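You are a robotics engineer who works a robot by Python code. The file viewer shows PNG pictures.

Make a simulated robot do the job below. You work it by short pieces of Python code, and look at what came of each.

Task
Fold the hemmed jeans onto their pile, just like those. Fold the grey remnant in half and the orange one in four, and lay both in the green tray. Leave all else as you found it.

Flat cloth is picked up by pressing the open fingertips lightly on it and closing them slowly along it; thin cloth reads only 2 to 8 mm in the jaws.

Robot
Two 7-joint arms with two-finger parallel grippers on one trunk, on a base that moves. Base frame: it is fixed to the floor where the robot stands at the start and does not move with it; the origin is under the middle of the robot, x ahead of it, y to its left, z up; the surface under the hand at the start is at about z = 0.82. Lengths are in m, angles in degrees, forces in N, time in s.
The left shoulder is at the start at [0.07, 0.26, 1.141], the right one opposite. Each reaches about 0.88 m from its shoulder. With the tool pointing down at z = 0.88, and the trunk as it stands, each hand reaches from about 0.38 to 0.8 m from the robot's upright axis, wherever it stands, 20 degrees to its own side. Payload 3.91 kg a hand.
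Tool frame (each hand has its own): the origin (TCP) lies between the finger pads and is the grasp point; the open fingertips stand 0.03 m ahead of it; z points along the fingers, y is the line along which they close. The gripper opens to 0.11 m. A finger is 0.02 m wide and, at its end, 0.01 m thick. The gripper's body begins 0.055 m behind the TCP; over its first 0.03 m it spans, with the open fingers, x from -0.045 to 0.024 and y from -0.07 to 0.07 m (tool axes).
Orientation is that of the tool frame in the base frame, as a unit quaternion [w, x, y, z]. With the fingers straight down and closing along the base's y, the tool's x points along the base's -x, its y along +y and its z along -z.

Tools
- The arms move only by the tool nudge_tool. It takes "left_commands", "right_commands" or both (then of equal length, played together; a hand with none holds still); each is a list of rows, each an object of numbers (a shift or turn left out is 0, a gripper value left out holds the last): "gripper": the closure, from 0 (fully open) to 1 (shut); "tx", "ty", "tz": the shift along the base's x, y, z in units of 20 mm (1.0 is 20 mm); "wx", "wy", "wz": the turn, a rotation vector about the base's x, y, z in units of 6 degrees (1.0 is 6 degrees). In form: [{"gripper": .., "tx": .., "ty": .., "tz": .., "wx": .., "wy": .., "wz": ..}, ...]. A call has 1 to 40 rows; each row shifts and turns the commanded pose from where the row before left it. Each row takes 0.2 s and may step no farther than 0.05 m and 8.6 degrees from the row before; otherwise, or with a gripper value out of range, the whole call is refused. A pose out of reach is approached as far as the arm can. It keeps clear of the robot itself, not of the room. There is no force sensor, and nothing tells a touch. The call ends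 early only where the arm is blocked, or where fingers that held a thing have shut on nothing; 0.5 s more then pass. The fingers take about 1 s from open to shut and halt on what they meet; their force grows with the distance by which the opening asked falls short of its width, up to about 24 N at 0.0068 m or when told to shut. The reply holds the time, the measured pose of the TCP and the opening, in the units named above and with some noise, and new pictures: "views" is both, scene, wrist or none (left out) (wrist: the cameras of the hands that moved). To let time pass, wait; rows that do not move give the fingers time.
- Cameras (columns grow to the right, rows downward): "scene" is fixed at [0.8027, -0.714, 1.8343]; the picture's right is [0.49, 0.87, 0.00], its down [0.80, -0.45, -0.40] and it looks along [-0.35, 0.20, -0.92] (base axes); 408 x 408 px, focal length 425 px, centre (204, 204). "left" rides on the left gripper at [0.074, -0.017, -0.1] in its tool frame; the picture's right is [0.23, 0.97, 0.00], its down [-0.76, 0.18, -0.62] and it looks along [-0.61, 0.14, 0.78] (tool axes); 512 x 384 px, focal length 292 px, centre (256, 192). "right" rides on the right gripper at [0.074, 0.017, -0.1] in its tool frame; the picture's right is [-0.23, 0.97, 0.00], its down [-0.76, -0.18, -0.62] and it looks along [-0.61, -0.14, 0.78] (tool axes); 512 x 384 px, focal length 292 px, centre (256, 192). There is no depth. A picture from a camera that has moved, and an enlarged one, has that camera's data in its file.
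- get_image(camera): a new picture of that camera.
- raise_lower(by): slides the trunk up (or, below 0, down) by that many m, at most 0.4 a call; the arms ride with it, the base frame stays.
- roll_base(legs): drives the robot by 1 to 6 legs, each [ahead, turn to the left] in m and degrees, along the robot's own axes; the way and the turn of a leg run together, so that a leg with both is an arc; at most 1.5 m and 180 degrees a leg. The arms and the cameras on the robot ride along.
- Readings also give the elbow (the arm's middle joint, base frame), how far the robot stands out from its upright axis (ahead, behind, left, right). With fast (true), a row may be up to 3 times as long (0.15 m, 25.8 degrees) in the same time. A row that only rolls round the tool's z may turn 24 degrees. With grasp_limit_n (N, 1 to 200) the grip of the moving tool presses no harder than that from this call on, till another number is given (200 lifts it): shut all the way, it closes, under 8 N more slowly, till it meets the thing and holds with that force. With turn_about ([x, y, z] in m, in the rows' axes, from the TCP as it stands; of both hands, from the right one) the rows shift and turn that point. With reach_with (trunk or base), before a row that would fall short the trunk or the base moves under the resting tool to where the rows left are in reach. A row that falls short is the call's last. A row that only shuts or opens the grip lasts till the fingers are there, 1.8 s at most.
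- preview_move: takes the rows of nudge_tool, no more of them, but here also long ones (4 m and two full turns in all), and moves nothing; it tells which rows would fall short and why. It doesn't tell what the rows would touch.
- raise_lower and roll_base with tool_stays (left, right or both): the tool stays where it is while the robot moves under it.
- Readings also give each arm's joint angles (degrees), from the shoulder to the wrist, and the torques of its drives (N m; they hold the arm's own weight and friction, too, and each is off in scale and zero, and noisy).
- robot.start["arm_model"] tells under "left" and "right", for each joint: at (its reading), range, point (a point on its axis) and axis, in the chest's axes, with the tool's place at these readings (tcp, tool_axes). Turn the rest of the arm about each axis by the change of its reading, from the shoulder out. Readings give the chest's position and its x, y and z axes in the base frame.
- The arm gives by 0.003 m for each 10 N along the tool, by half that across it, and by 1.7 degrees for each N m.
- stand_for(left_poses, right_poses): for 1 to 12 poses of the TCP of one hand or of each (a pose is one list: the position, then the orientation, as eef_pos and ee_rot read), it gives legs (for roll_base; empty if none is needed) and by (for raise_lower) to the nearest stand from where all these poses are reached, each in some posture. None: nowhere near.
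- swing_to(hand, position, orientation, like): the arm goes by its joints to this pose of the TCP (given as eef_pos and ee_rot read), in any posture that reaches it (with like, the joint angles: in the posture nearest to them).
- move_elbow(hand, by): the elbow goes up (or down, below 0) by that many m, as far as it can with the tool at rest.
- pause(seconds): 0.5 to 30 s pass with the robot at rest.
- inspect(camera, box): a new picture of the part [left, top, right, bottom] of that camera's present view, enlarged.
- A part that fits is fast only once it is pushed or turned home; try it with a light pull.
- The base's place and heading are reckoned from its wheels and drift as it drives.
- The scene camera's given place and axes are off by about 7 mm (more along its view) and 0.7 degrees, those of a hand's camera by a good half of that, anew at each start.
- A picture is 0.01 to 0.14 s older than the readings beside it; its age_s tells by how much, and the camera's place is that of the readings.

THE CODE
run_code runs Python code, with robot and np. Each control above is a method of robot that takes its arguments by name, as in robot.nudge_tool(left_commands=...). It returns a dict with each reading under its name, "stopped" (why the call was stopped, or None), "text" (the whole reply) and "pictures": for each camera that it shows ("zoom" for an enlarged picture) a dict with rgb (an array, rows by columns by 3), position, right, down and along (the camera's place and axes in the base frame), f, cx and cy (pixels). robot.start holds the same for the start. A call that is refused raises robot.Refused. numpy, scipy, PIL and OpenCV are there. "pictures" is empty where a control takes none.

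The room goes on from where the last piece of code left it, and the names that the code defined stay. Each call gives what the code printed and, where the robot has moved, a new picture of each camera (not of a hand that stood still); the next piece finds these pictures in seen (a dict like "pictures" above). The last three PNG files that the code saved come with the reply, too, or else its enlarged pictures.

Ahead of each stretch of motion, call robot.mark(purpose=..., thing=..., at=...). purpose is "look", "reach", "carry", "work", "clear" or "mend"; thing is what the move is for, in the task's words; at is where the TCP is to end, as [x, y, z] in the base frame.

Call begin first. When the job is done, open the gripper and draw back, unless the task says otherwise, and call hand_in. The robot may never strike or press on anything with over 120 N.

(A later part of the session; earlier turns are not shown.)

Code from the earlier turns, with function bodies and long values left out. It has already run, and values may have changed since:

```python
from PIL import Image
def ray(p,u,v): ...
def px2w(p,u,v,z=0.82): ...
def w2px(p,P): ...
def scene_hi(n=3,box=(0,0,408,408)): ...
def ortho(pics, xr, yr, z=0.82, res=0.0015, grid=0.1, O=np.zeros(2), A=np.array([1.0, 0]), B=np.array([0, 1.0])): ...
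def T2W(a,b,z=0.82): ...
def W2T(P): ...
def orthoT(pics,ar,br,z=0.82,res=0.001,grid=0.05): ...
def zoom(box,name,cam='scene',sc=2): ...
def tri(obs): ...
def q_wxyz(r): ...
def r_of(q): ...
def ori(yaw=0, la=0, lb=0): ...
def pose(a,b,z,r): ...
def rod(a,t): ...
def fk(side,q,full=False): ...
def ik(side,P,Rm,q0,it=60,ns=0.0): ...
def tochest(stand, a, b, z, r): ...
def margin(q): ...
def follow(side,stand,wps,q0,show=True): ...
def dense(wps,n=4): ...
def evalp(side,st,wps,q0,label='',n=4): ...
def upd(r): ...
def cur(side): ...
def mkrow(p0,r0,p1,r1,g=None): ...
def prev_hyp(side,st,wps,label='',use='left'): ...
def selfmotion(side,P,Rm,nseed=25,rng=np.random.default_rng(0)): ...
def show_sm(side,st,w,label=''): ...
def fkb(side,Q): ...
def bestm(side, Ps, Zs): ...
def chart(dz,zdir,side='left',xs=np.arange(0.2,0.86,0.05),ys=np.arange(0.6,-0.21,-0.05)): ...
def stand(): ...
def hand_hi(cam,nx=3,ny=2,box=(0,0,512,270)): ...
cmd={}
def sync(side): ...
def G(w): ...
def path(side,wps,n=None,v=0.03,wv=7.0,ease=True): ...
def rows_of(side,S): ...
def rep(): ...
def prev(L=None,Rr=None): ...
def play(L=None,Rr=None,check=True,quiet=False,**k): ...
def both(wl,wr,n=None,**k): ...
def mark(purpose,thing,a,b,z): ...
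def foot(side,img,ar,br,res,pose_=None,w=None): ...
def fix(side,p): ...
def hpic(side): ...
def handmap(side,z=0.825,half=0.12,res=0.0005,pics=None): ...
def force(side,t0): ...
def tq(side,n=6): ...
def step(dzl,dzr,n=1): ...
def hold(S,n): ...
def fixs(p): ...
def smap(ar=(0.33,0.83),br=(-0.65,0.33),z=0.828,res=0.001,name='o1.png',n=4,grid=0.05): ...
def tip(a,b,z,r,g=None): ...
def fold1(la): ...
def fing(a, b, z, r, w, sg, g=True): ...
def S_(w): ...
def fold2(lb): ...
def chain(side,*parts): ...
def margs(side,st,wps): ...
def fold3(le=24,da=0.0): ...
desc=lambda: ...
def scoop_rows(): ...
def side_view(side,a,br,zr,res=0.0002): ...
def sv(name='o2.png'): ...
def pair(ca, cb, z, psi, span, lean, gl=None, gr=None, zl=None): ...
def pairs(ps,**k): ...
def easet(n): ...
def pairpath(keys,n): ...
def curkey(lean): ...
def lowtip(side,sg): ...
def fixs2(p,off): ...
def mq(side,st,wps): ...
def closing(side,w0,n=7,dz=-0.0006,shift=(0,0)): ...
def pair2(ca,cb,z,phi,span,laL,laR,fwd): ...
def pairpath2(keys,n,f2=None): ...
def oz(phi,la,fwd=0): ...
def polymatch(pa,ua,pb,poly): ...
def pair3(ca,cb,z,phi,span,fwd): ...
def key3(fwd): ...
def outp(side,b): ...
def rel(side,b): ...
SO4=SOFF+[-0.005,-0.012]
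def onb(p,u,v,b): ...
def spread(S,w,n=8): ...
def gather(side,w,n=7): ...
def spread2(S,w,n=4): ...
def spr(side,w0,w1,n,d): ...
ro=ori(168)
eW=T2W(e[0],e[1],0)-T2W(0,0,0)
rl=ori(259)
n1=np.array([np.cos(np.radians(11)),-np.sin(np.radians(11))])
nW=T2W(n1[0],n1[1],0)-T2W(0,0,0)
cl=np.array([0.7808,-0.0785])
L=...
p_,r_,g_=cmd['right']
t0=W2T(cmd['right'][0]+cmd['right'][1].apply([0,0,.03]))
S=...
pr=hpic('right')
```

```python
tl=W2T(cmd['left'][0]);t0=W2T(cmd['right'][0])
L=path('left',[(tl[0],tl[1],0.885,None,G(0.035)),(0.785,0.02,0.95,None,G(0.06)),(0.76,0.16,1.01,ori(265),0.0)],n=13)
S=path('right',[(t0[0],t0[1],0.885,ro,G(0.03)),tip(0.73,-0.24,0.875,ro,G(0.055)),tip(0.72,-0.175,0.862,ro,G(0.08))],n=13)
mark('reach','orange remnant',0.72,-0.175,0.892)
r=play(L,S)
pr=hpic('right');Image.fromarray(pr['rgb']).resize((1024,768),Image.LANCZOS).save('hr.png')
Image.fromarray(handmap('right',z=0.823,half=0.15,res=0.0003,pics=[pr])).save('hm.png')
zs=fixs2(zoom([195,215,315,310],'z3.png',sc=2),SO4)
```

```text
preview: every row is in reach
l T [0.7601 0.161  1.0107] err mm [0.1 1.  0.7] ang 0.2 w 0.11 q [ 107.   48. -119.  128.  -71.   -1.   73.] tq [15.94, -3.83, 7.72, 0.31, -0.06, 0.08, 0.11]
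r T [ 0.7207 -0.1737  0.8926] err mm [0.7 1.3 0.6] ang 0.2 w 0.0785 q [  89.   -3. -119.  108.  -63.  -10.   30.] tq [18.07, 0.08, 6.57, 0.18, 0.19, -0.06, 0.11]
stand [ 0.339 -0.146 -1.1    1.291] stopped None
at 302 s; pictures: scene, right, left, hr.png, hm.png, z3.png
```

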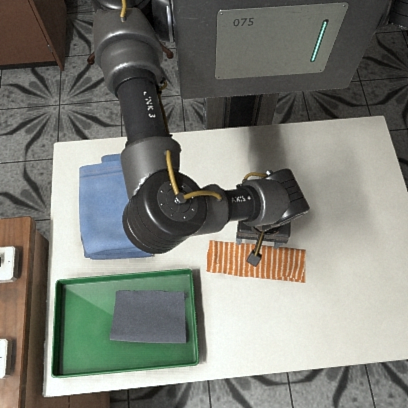

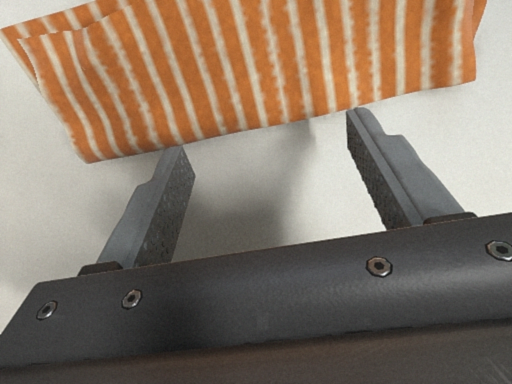

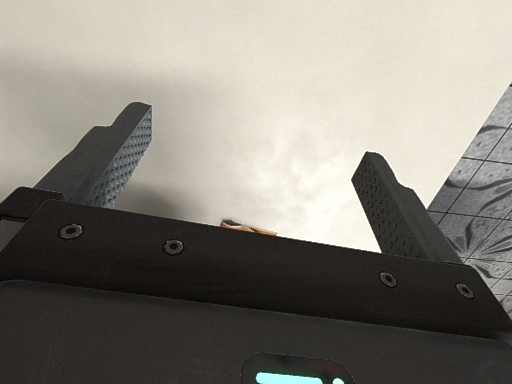

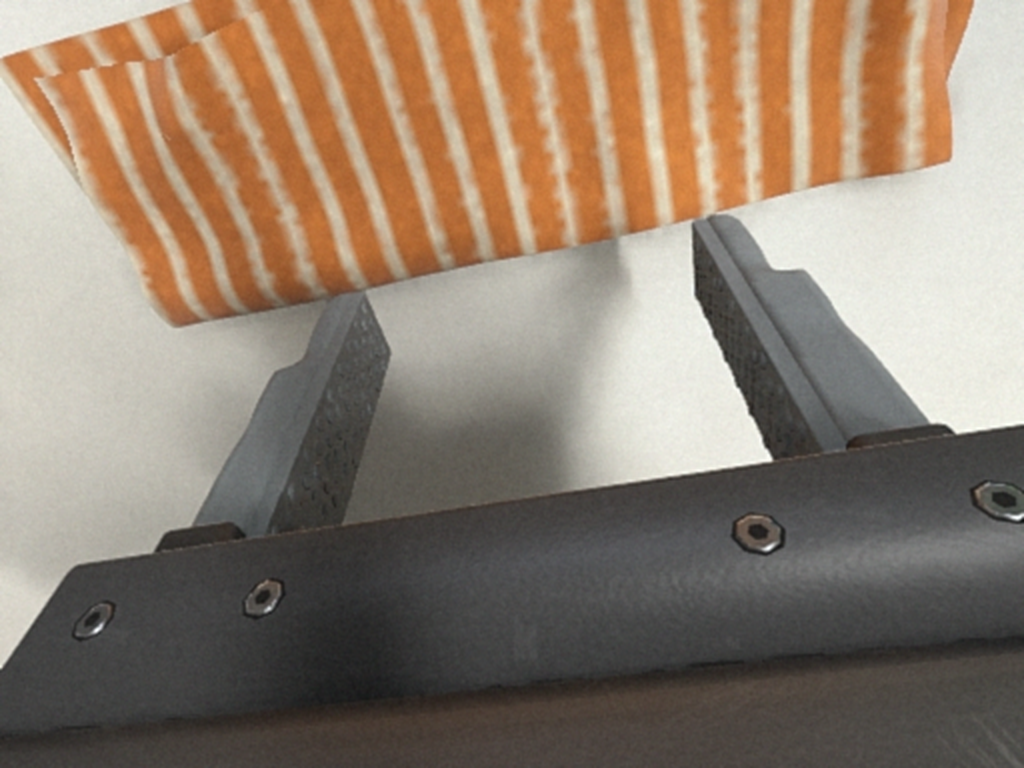

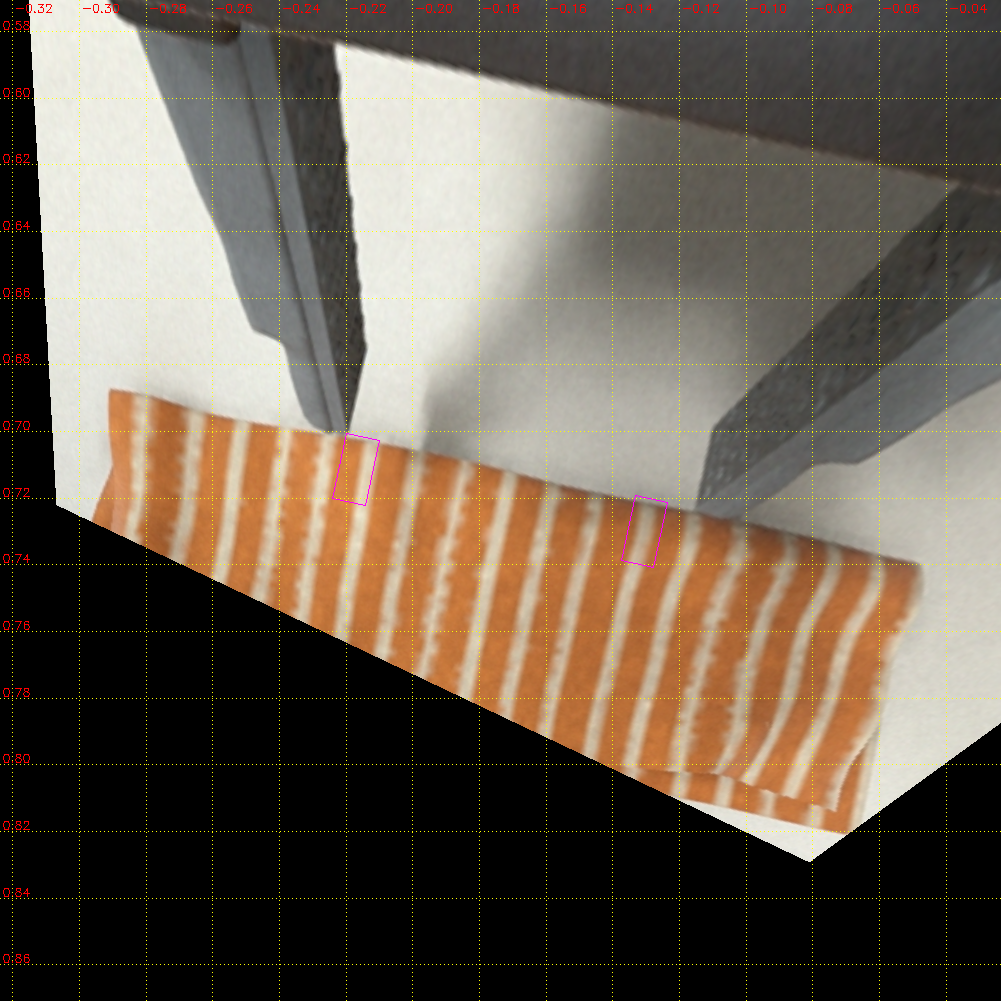

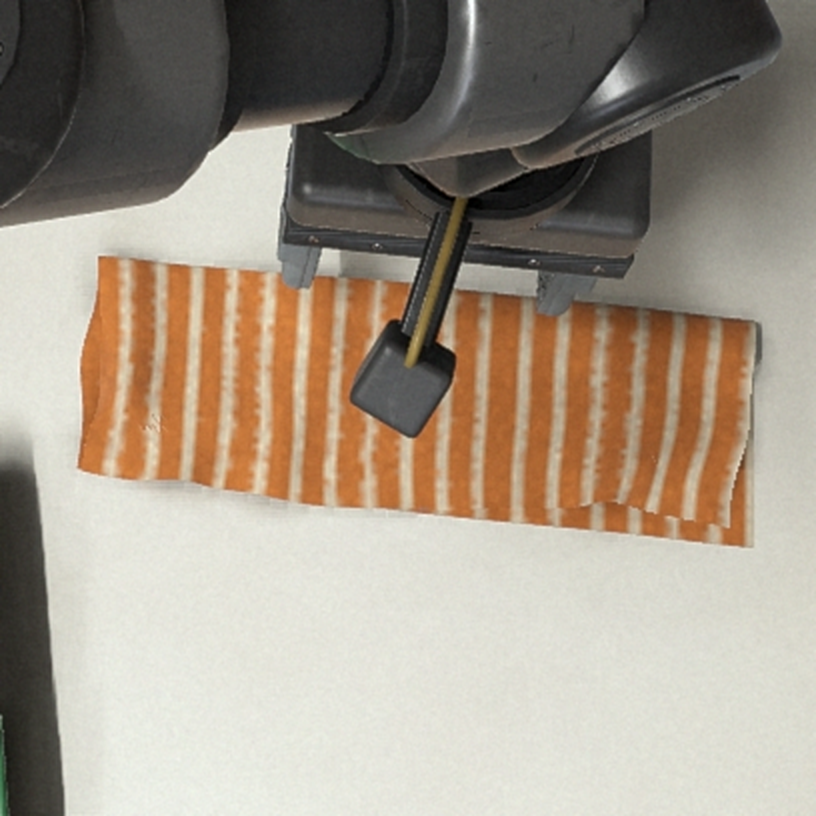

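```python
E=[W2T(px2w(pr,u_/2,v_/2,z)) for u_,v_,z in [(950,160,0.826),(172,327,0.829),(700,217,0.826),(575,246,0.825),(400,281,0.826)]]
print(np.round(E,4));m=(E[0]+E[1])/2;d=E[1]-E[0];print(m,np.linalg.norm(d),np.degrees(np.arctan2(d[0],d[1])))
F=[W2T(px2w(zs,u_/2,v_/2,z)) for u_,v_,z in [(99,256,0.826),(756,322,0.829),(78,467,0.822),(753,547,0.822),(730,527,0.824),(420,511,0.822)]]
print(np.round(F,4),(F[0]+F[1])/2,(F[2]+F[3])/2,np.linalg.norm(F[1]-F[0]),np.linalg.norm(F[3]-F[2]))
```

```text
[[ 0.6894 -0.2892  0.826 ]
 [ 0.7423 -0.0527  0.829 ]
 [ 0.703  -0.2217  0.826 ]
 [ 0.7098 -0.1845  0.825 ]
 [ 0.7231 -0.1294  0.826 ]]
[ 0.71583121 -0.17091724  0.8275    ] 0.242324243803148 12.59779920230933
[[ 0.6884 -0.2892  0.826 ]
 [ 0.7363 -0.0545  0.829 ]
 [ 0.7654 -0.3041  0.822 ]
 [ 0.8161 -0.0692  0.822 ]
 [ 0.8087 -0.0765  0.824 ]
 [ 0.7925 -0.1846  0.822 ]] [ 0.71237776 -0.17182271  0.8275    ] [ 0.79074494 -0.1866589   0.822     ] 0.23952336802417534 0.24037917434035125
at 302 s; pictures: none, as the robot has not moved
```

```python
from scipy.ndimage import map_coordinates
from scipy.signal import find_peaks
e=np.array([np.sin(np.radians(12.3)),np.cos(np.radians(12.3))]);n1=np.array([e[1],-e[0]])
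for pic,nm,offs in ((pr,'hand',(0.012,0.03)),(zs,'scene',(0.06,0.068))):
  for off in offs:
    ss=np.arange(-0.135,0.135,0.0002)
    P=[w2px(pic,T2W(*(m[:2]+off*n1+s_*e),0.826 if off<0.05 else 0.824)) for s_ in ss];P=np.array(P)
    im=pic['rgb'].astype(float);v=np.array([map_coordinates(im[:,:,c],[P[:,1]-0.5,P[:,0]-0.5],order=1) for c in range(3)])
    sat=(v[0]-v[2])/(v[0]+1);org=np.where(sat>0.4)[0]
    from scipy.ndimage import gaussian_filter1d as gf
    pk,_=find_peaks(-gf(sat,5),prominence=0.15)
    print(nm,off,'ends',np.round(ss[org[[0,-1]]],4),np.round(ss[pk]*1000,1))
```

```text
hand 0.012 ends [-0.1184  0.122 ] [-109.4  -93.4  -80.4  -67.4  -54.4  -41.8  -28.   -14.6   -0.6   12.4   26.    41.    55.2   69.8   84.2   97.2  110.6]
hand 0.03 ends [-0.1168  0.119 ] [-106.2  -91.4  -78.6  -65.6  -53.2  -40.6  -27.4  -14.    -0.8   12.4   25.4   40.2   53.    66.8   81.    93.4  106.2]
scene 0.06 ends [-0.1196  0.1172] [-106.8  -94.2  -81.4  -68.6  -54.4  -42.2  -30.   -17.8   -3.6    9.2   22.    36.2   49.    61.8   74.8   85.6   98.   110.8]
scene 0.068 ends [-0.1194  0.1174] [-107.2  -93.6  -81.2  -68.2  -54.8  -42.2  -30.2  -15.8   -3.     9.8   22.4   36.6   49.2   61.6   84.2   97.4  110.6]
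at 302 s; pictures: none, as the robot has not moved
```

```python
ro=ori(167.7);c3=np.array([0.7167,-0.1713])
mark('work','orange remnant',c3[0],c3[1],0.85)
S=chain('right',lambda:hold(path('right',[tip(c3[0],c3[1],0.842,ro),tip(c3[0],c3[1],0.8192,ro,G(0.08))],n=6),1),lambda:closing('right',0.08,n=13,dz=-0.0003))
r=play(None,S)
pr=hpic('right');Image.fromarray(pr['rgb']).resize((1024,768),Image.LANCZOS).save('hr.png')
zs=fixs2(zoom([205,215,305,305],'z3.png',sc=2),SO4)
```

```text
preview: every row is in reach
l T [0.7598 0.1612 1.0105] err mm [-0.2  1.2  0.5] ang 0.3 w 0.11 q [ 107.   48. -119.  128.  -71.   -1.   73.] tq [16.03, -3.04, 7.67, 0.4, 0.1, 0.15, 0.03]
r T [ 0.7177 -0.169   0.8517] err mm [1.  2.3 2.8] ang 0.4 w 0.0026 q [  84.   -5. -122.  103.  -60.  -13.   28.] tq [16.58, 0.52, 5.09, 0.62, 0.11, 0.06, 0.18]
stand [ 0.339 -0.146 -1.1    1.291] stopped None
at 308 s; pictures: scene, right, hr.png, z3.png
```

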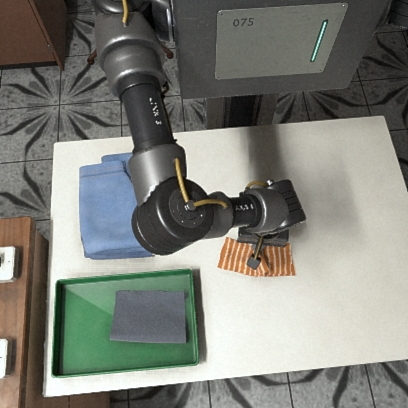

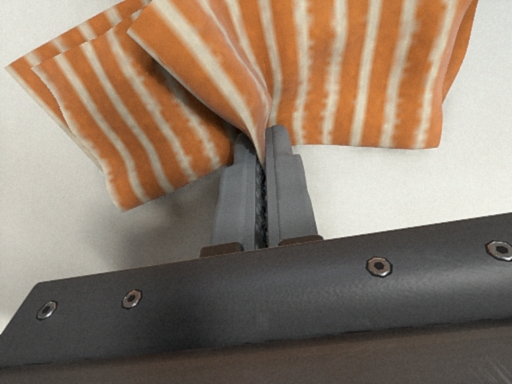

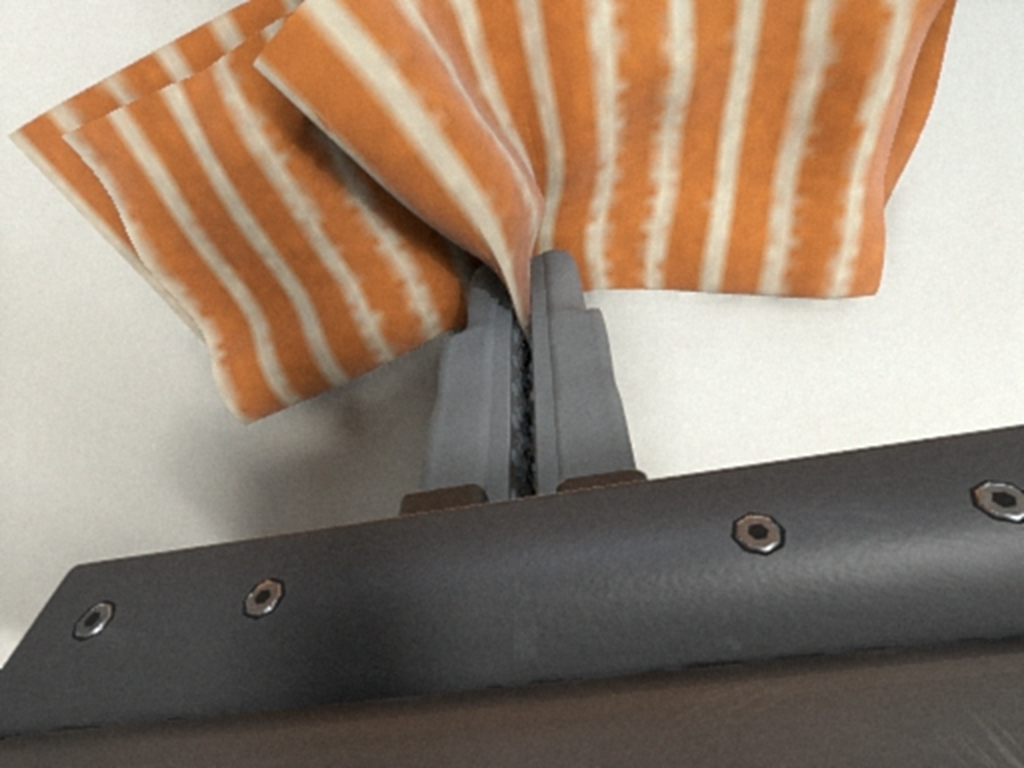

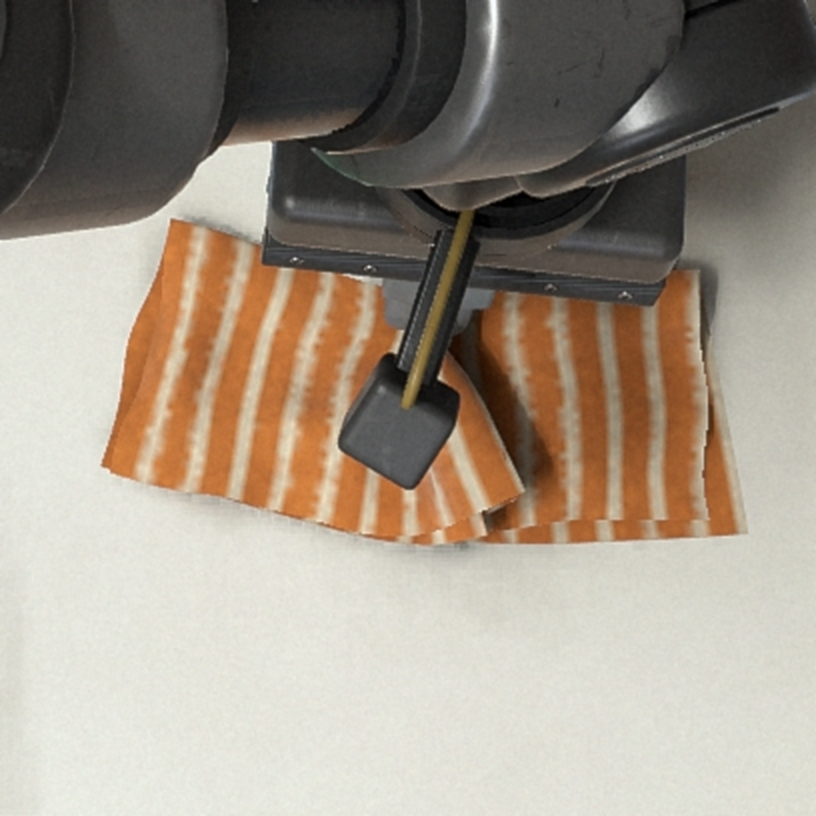

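```python
mark('carry','orange remnant',0.735,-0.18,0.99)
S=path('right',[tip(c3[0],c3[1],0.85,ro),tip(0.724,-0.173,0.91,ro),tip(0.735,-0.18,0.96,ro)],n=11)
r=play(None,hold(S,1))
pr=hpic('right');Image.fromarray(pr['rgb']).resize((1024,768),Image.LANCZOS).save('hr.png')
zs=fixs2(zoom([205,205,305,305],'z3.png',sc=2),SO4)
zl=fix('left',zoom([130,120,370,300],'z1.png',cam='left',sc=2))
```

```text
preview: every row is in reach
l T [0.7602 0.1612 1.0103] err mm [0.2 1.2 0.3] ang 0.3 w 0.11 q [ 107.   48. -119.  128.  -71.   -1.   73.] tq [15.93, -3.29, 7.6, 0.6, 0.08, 0.12, 0.04]
r T [ 0.7356 -0.1782  0.9904] err mm [0.6 1.8 0.4] ang 0.3 w 0.0026 q [ 101.    0. -112.  115.  -66.    1.   34.] tq [19.15, 2.25, 6.93, -0.85, -0.03, 0.11, 0.09]
stand [ 0.339 -0.146 -1.1    1.291] stopped None
at 312 s; pictures: scene, right, hr.png, z3.png, z1.png
```

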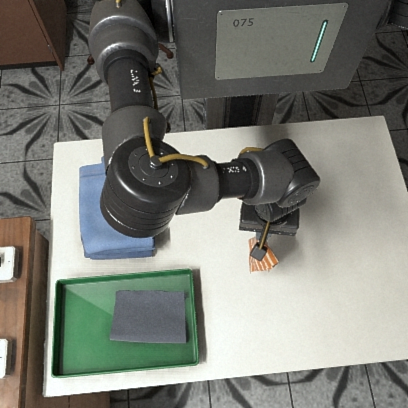

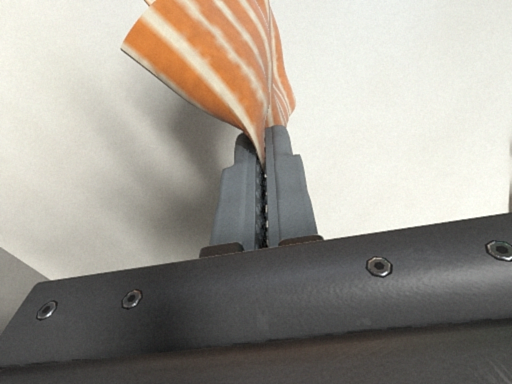

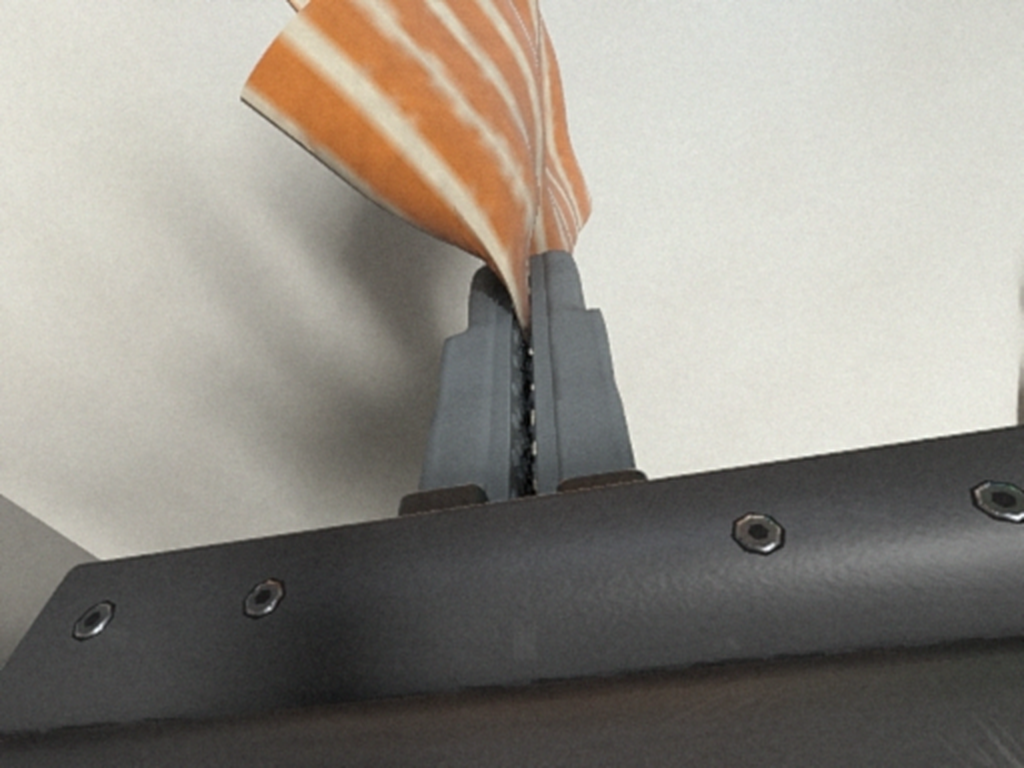

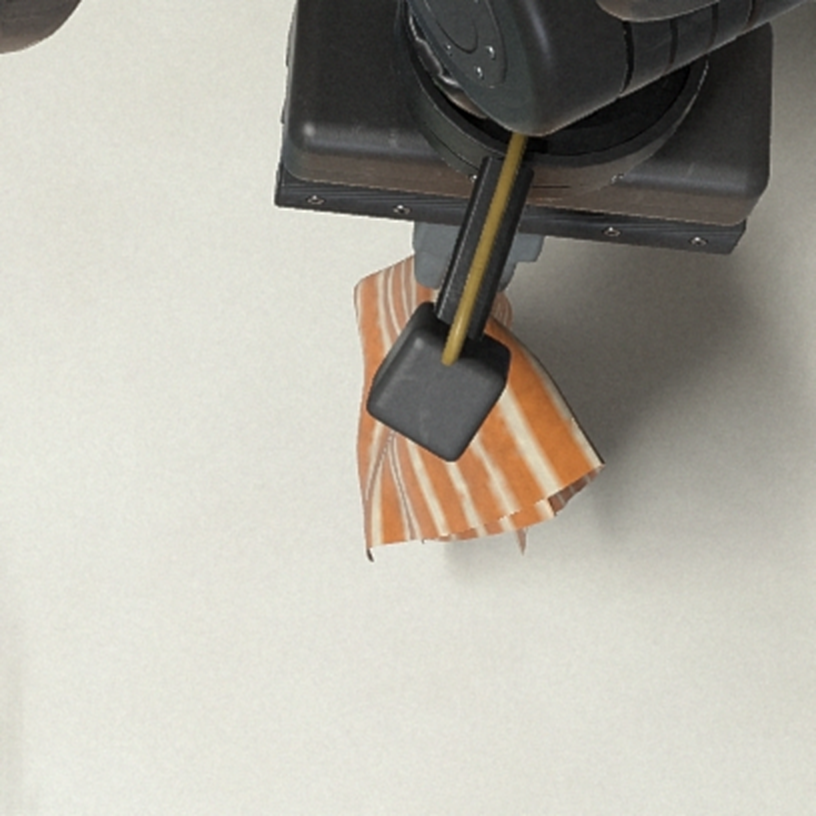

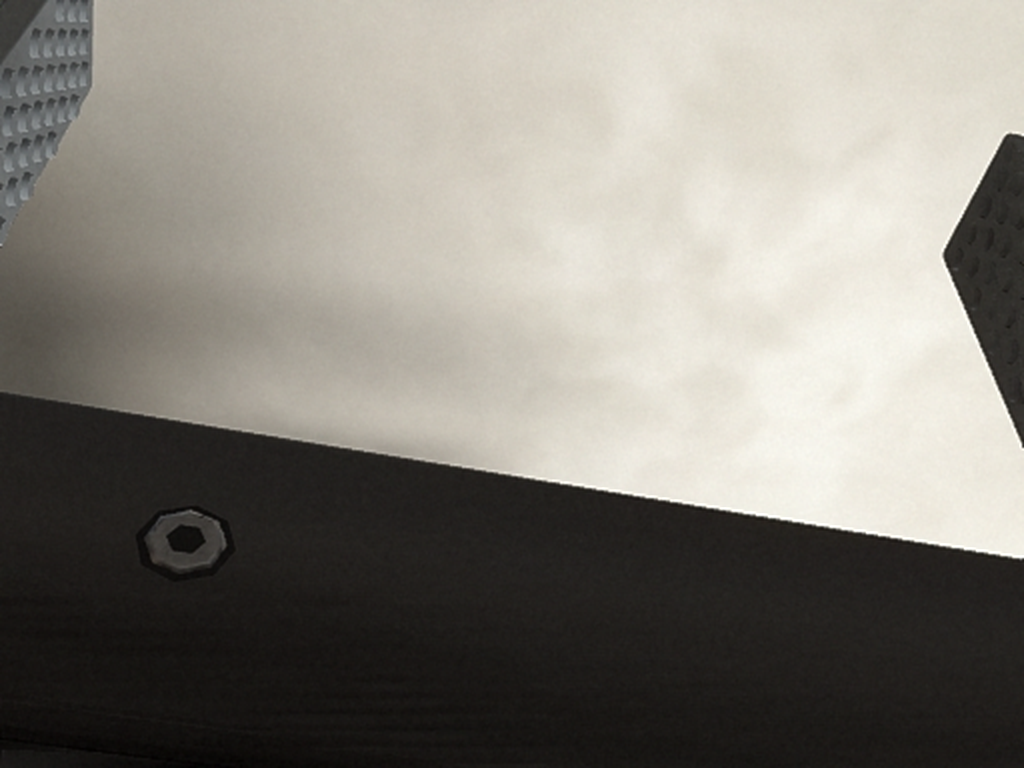

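```python
def T3(h,s_):
    X,res=tri([(pr,h[0]/2,h[1]/2),(zs,s_[0]/2,s_[1]/2)]);return np.round(W2T(X),4),res
print('tips',np.round(W2T(cur('right')[0]+cur('right')[1].apply([0,0,.03])),4))
print('R spine corner',T3((592,207),(356,288)))
print('ridge end',T3((241,98),(603,463)))
for z in (0.85,0.86,0.87,0.88):
    print(z,[np.round(W2T(px2w(zs,u_/2,v_/2,z))[:2],3) for u_,v_ in [(356,288),(370,560),(522,553),(510,310)]],np.round(W2T(px2w(pr,592/2,207/2,z))[:2],3))
st=stand()
for la in (0,-10,-20):
    print(la,mq('right',st,[tip(0.80,-0.555,0.97,ori(90,0)),tip(0.85,-0.555,0.91,ori(90,la/2)),tip(0.89,-0.555,0.87,ori(90,la)),tip(0.915,-0.555,0.835,ori(90,la)),tip(0.94,-0.555,0.87,ori(90,la))]))
```

```text
tips [ 0.7357 -0.1783  0.9604]
R spine corner (array([ 0.7074, -0.196 ,  0.8569]), [array([ 0.2, -0.8]), array([ 0.6, -0.9])])
ridge end (array([ 0.8037, -0.1601,  0.9953]), [array([ 0.4, -3.3]), array([ 1.1, -1.5])])
0.85 [array([ 0.706, -0.195]), array([ 0.788, -0.202]), array([ 0.79 , -0.158]), array([ 0.717, -0.151])] [ 0.704 -0.195]
0.86 [array([ 0.709, -0.197]), array([ 0.791, -0.204]), array([ 0.792, -0.16 ]), array([ 0.72 , -0.153])] [ 0.708 -0.196]
0.87 [array([ 0.712, -0.198]), array([ 0.793, -0.205]), array([ 0.795, -0.162]), array([ 0.723, -0.154])] [ 0.712 -0.196]
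0.88 [array([ 0.715, -0.2  ]), array([ 0.795, -0.206]), array([ 0.797, -0.164]), array([ 0.726, -0.156])] [ 0.716 -0.197]
0 ['18/53', '19/44', '23/38', '26/33', '22/31']
-10 ['18/53', '18/44', '18/34', '18/28', '14/20']
-20 ['18/53', '18/41', '9/22', '-99/20', '-99/20']
at 312 s; pictures: none, as the robot has not moved
```

```python
mark('carry','orange remnant',0.80,-0.562,0.963)
S=path('right',[tip(0.785,-0.33,0.992,ori(135)),tip(0.802,-0.51,0.985,ori(98)),tip(0.80,-0.563,0.933,ori(90))],v=0.028)
r=play(None,hold(S,1))
pr=hpic('right');Image.fromarray(pr['rgb']).resize((1024,768),Image.LANCZOS).save('hr.png')
zs=fixs2(zoom([30,255,160,385],'z3.png',sc=2),SO4)
```

```text
preview: every row is in reach
l T [0.7601 0.161  1.0105] err mm [0.1 1.  0.5] ang 0.3 w 0.11 q [ 107.   48. -119.  128.  -71.   -1.   73.] tq [16.31, -4.3, 7.77, 0.28, 0.06, 0.15, 0.0]
r T [ 0.8009 -0.562   0.9633] err mm [0.9 1.  0.3] ang 0.2 w 0.0026 q [ 102.   54. -123.  108.  -66.   -0.   50.] tq [17.04, -2.24, 6.82, -0.23, -0.05, 0.04, 0.16]
stand [ 0.339 -0.146 -1.1    1.292] stopped None
at 316 s; pictures: scene, right, hr.png, z3.png
```

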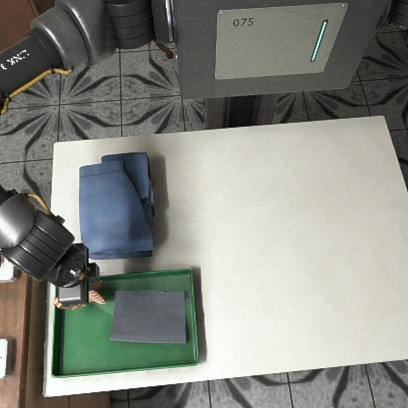

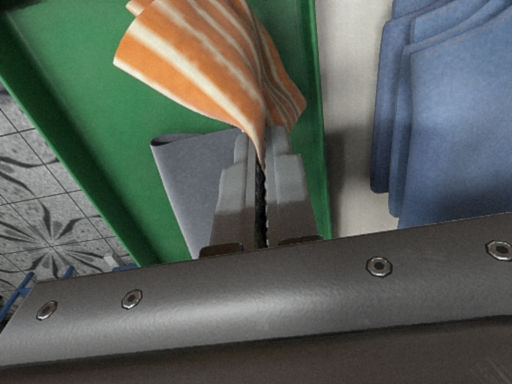

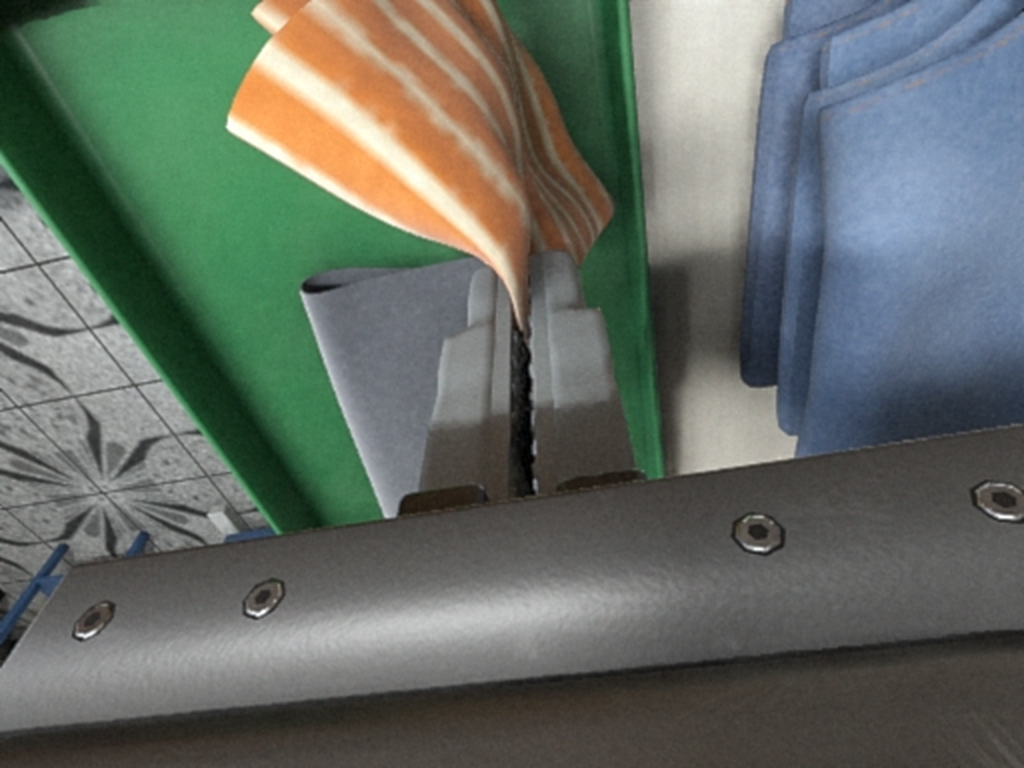

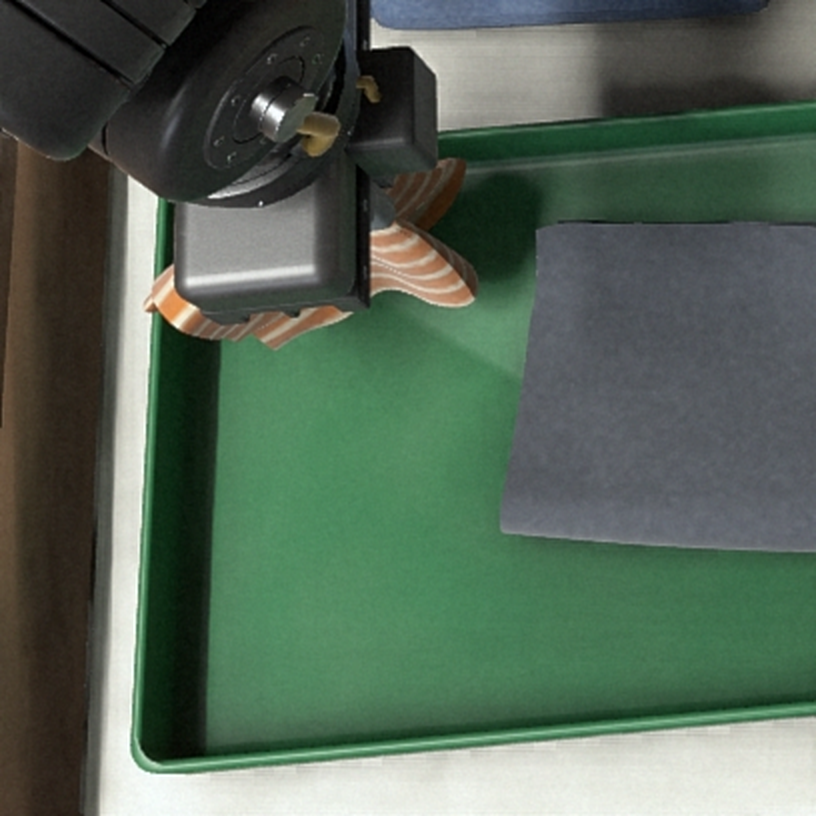

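```python
print('trail spine corner',T3((613,210),(464,165)))
print('ridge end',T3((226,125),(146,310)))
for z in (0.835,0.845,0.855):
    print(z,[np.round(W2T(px2w(zs,u_/2,v_/2,z))[:2],3) for u_,v_ in [(464,165),(475,300),(276,349)]],np.round(W2T(px2w(pr,613/2,210/2,z))[:2],3))
print('grey corner hand',np.round(W2T(px2w(pr,301/2,290/2,0.833)),4),'scene',np.round(W2T(px2w(zs,501/2,530/2,0.833)),4))
print('near wall foot',[np.round(W2T(px2w(pr,u_/2,v_/2,0.8255)),4) for u_,v_ in [(590,30),(618,300)]],'rim',[np.round(W2T(px2w(pr,u_/2,v_/2,0.861)),4) for u_,v_ in [(628,10),(662,470)]])
print('far wall foot',[np.round(W2T(px2w(pr,u_/2,v_/2,0.8255)),4) for u_,v_ in [(20,40),(310,525)]],'rim',[np.round(W2T(px2w(pr,u_/2,v_/2,0.861)),4) for u_,v_ in [(2,165),(272,530)]])
```

```text
trail spine corner (array([ 0.7738, -0.545 ,  0.8544]), [array([-2.8, -0.3]), array([ 0.6, -2.8])])
ridge end (array([ 0.8411, -0.6219,  0.9641]), [array([-6.9, -4.7]), array([ 3.1, -2.1])])
0.835 [array([ 0.771, -0.55 ]), array([ 0.822, -0.545]), array([ 0.833, -0.618])] [ 0.77  -0.536]
0.845 [array([ 0.773, -0.547]), array([ 0.824, -0.543]), array([ 0.835, -0.616])] [ 0.771 -0.54 ]
0.855 [array([ 0.776, -0.545]), array([ 0.826, -0.541]), array([ 0.837, -0.613])] [ 0.772 -0.545]
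grey corner hand [ 0.9112 -0.5295  0.833 ] scene [ 0.9049 -0.5365  0.833 ]
near wall foot [array([ 0.7694, -0.599 ,  0.8255]), array([ 0.7725, -0.4877,  0.8255])] rim [array([ 0.7606, -0.6069,  0.861 ]), array([ 0.7647, -0.4064,  0.861 ])]
far wall foot [array([ 0.9678, -0.642 ,  0.8255]), array([ 0.9868, -0.365 ,  0.8255])] rim [array([ 0.9748, -0.6104,  0.861 ]), array([ 0.9799, -0.4058,  0.861 ])]
at 316 s; pictures: none, as the robot has not moved
```

```python
mark('carry','orange remnant',0.88,-0.566,0.906)
S=path('right',[tip(0.80,-0.565,0.914,ori(90)),tip(0.842,-0.566,0.899,ori(90,-3)),tip(0.88,-0.566,0.877,ori(90,-7))],n=10)
r=play(None,S)
pr=hpic('right');Image.fromarray(pr['rgb']).resize((1024,768),Image.LANCZOS).save('hr.png')
zs=fixs2(zoom([30,265,150,385],'z3.png',sc=2),SO4)
```

```text
preview: every row is in reach
l T [0.7602 0.1611 1.0104] err mm [0.2 1.1 0.4] ang 0.3 w 0.11 q [ 107.   48. -119.  128.  -71.   -1.   73.] tq [15.99, -3.32, 7.71, 0.46, 0.11, 0.18, 0.02]
r T [ 0.8841 -0.5648  0.9069] err mm [0.4 1.2 0.1] ang 0.2 w 0.0026 q [  92.   39. -124.   75.  -64.   14.   36.] tq [21.46, 1.12, 5.99, -1.47, -0.06, -0.03, 0.17]
stand [ 0.339 -0.146 -1.1    1.292] stopped None
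at 319 s; pictures: scene, right, hr.png, z3.png
```

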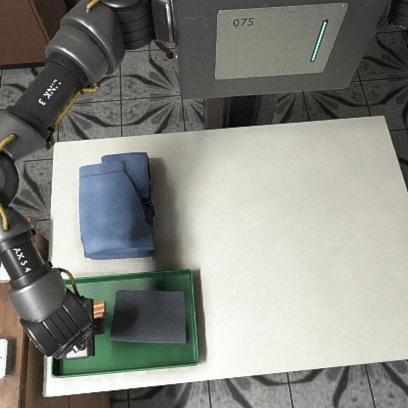

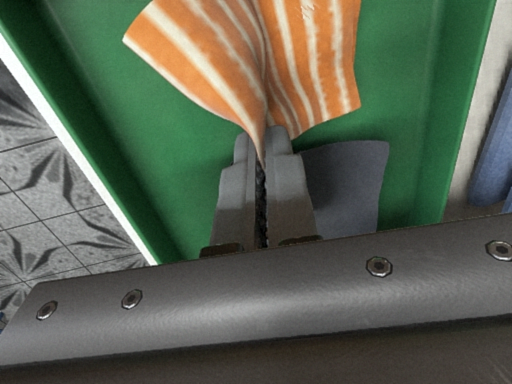

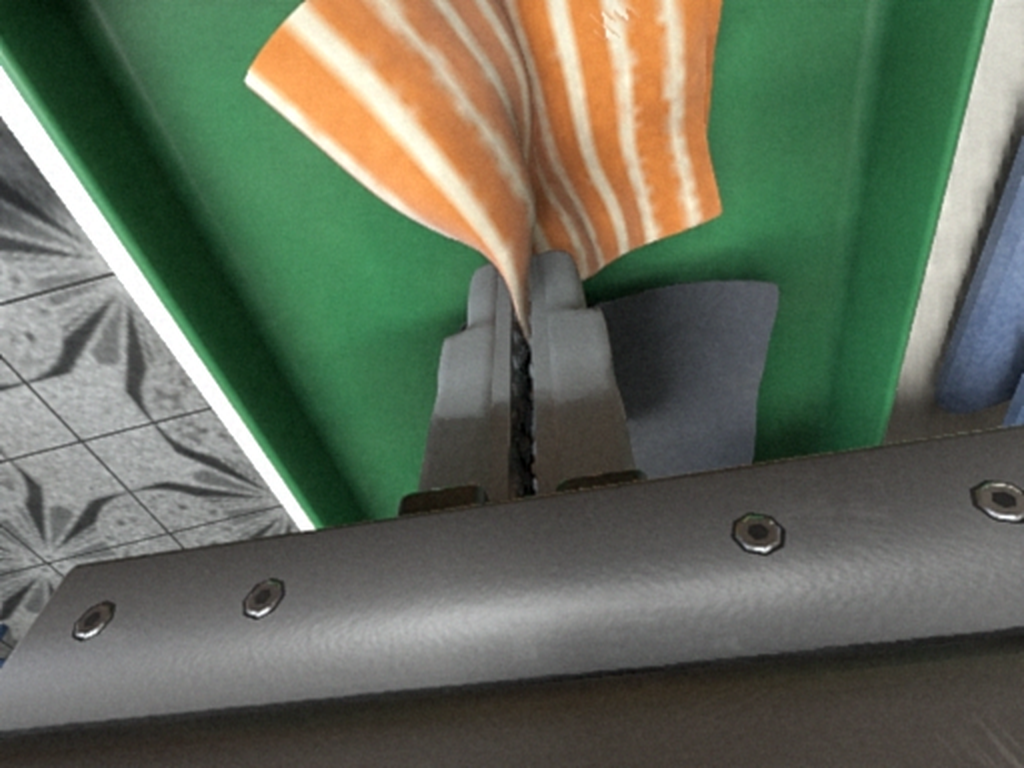

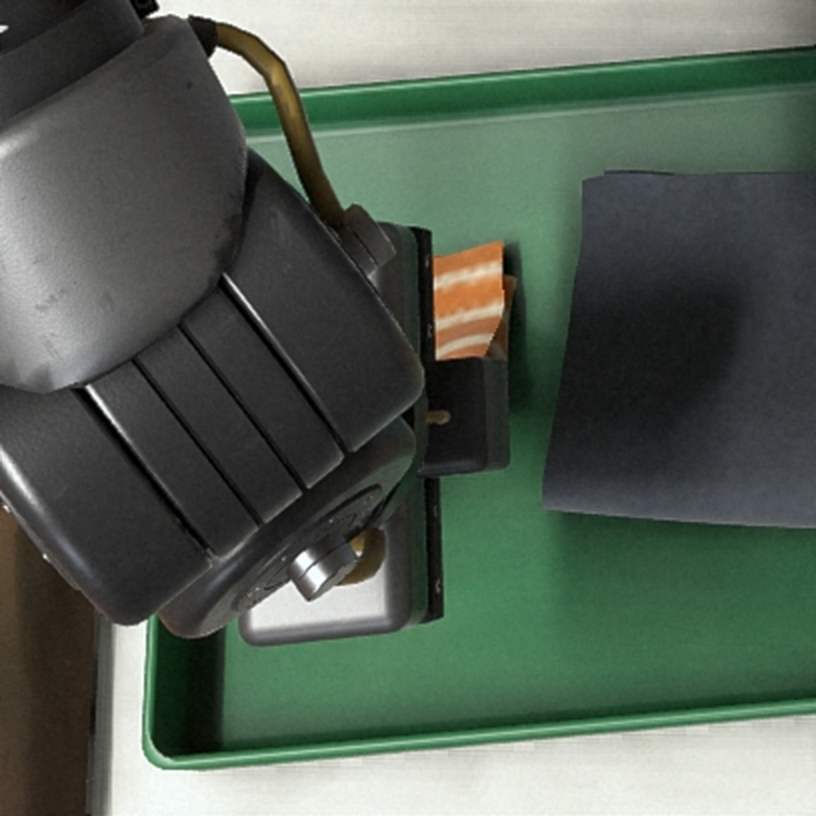

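```python
print([np.round(W2T(px2w(zs,u_/2,v_/2,z)),4) for u_,v_,z in [(503,241,0.83),(516,277,0.829)]],np.round(W2T(px2w(pr,722/2,212/2,0.83)),4))
mark('carry','orange remnant',0.917,-0.566,0.864)
S=path('right',[tip(0.902,-0.566,0.854,ori(90,-10)),tip(0.911,-0.566,0.835,ori(90,-12))],n=6)
r=play(None,S)
pr=hpic('right');Image.fromarray(pr['rgb']).resize((1024,768),Image.LANCZOS).save('hr.png')
zs=fixs2(zoom([30,265,150,385],'z3.png',sc=2),SO4)
```

```text
[array([ 0.8152, -0.5505,  0.83  ]), array([ 0.8278, -0.5462,  0.829 ])] [ 0.8119 -0.5486  0.83  ]
preview: every row is in reach
l T [0.7601 0.1612 1.0104] err mm [0.1 1.2 0.4] ang 0.3 w 0.11 q [ 107.   48. -119.  128.  -71.   -1.   73.] tq [15.77, -3.36, 7.59, 0.45, 0.1, 0.16, 0.02]
r T [ 0.9176 -0.5644  0.8652] err mm [0.4 1.6 0.9] ang 0.4 w 0.0026 q [  85.   26. -130.   48.  -64.   28.   26.] tq [23.1, 1.27, 3.58, -3.56, -0.22, 0.1, 0.16]
stand [ 0.339 -0.146 -1.1    1.292] stopped None
at 320 s; pictures: scene, right, hr.png, z3.png
```

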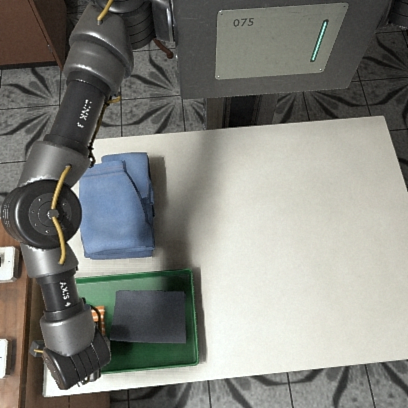

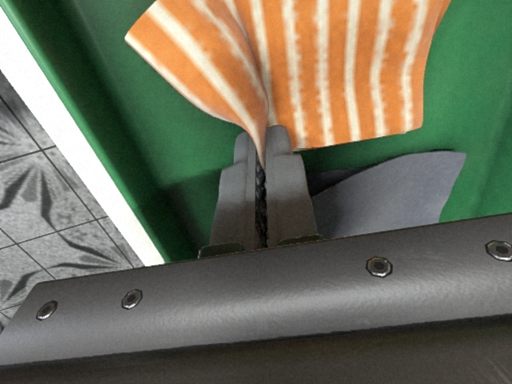

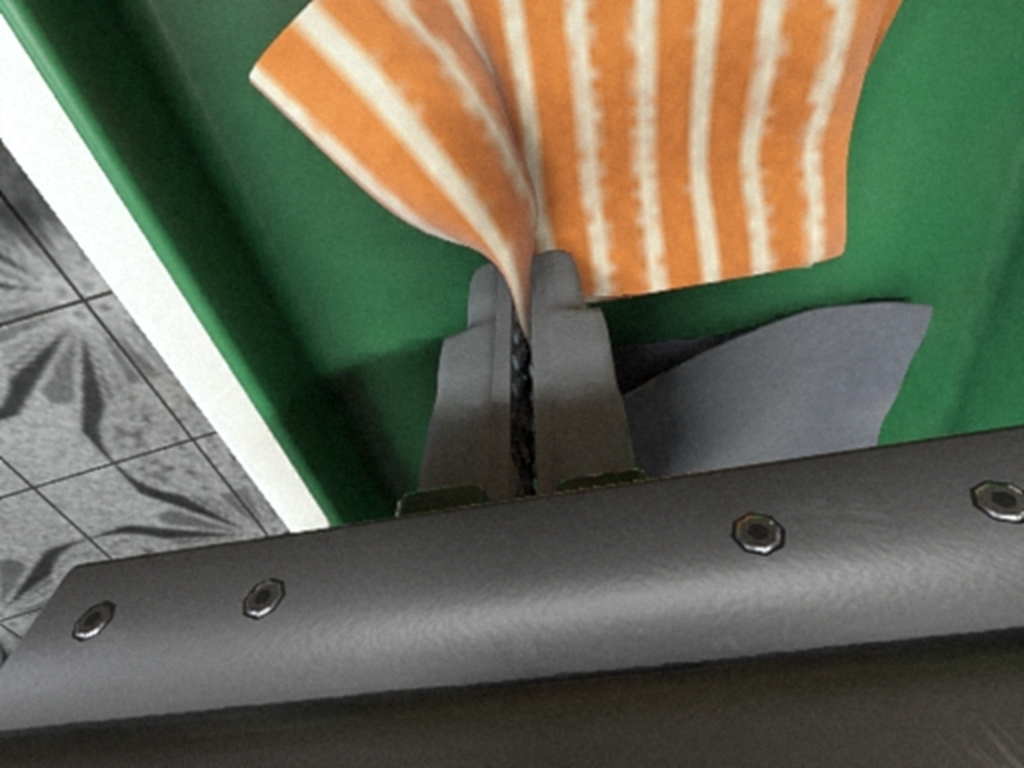

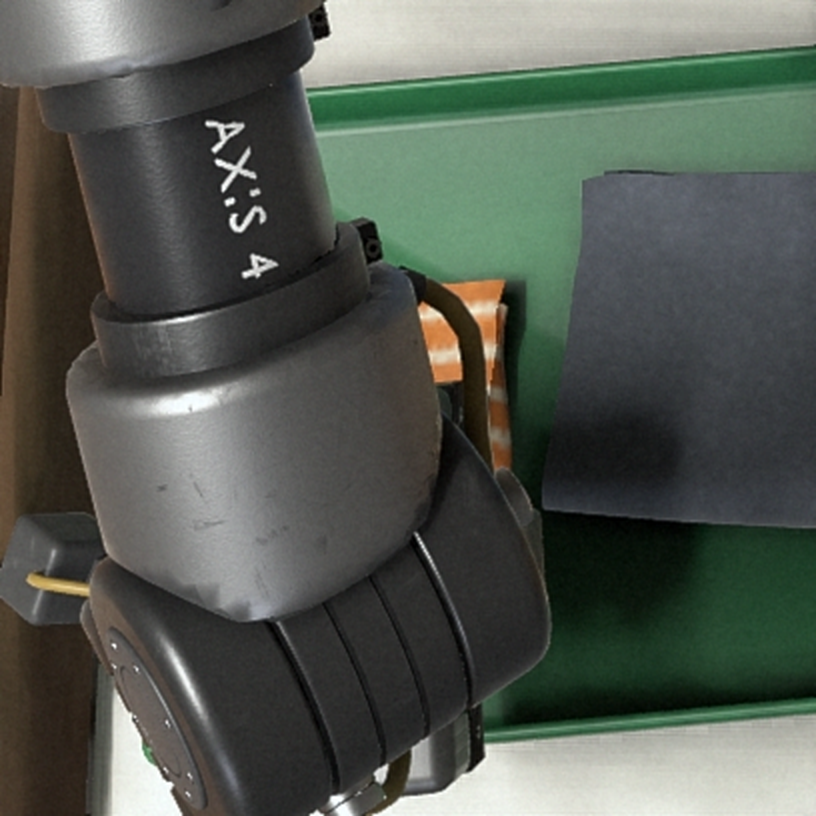

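```python
aW=T2W(1,0,0)-T2W(0,0,0)
mark('clear','orange remnant',0.90,-0.555,0.97)
S=chain('right',lambda:hold(spr('right',0.0026,0.02,3,aW),2),
   lambda:path('right',[tip(0.923,-0.566,0.856,ori(90,-9)),tip(0.938,-0.565,0.878,ori(90,-4)),tip(0.932,-0.56,0.91,ori(90,0),G(0.03)),tip(0.90,-0.555,0.94,ori(90,0),G(0.05))],n=10))
r=play(None,hold(S,2))
pr=hpic('right');Image.fromarray(pr['rgb']).resize((1024,768),Image.LANCZOS).save('hr.png')
zs=fixs2(zoom([30,265,150,385],'z3.png',sc=2),SO4)
```

```text
preview: every row is in reach
l T [0.7602 0.161  1.0104] err mm [0.2 1.  0.4] ang 0.3 w 0.11 q [ 107.   48. -119.  128.  -71.   -1.   73.] tq [16.64, -3.5, 7.73, 0.57, 0.03, 0.21, 0.07]
r T [ 0.9008 -0.5535  0.9703] err mm [0.8 1.5 0.3] ang 0.2 w 0.0502 q [  98.   42. -118.   83.  -68.    8.   40.] tq [20.89, -1.07, 6.56, -1.6, -0.02, 0.11, 0.1]
stand [ 0.339 -0.146 -1.1    1.292] stopped None
at 324 s; pictures: scene, right, hr.png, z3.png
```

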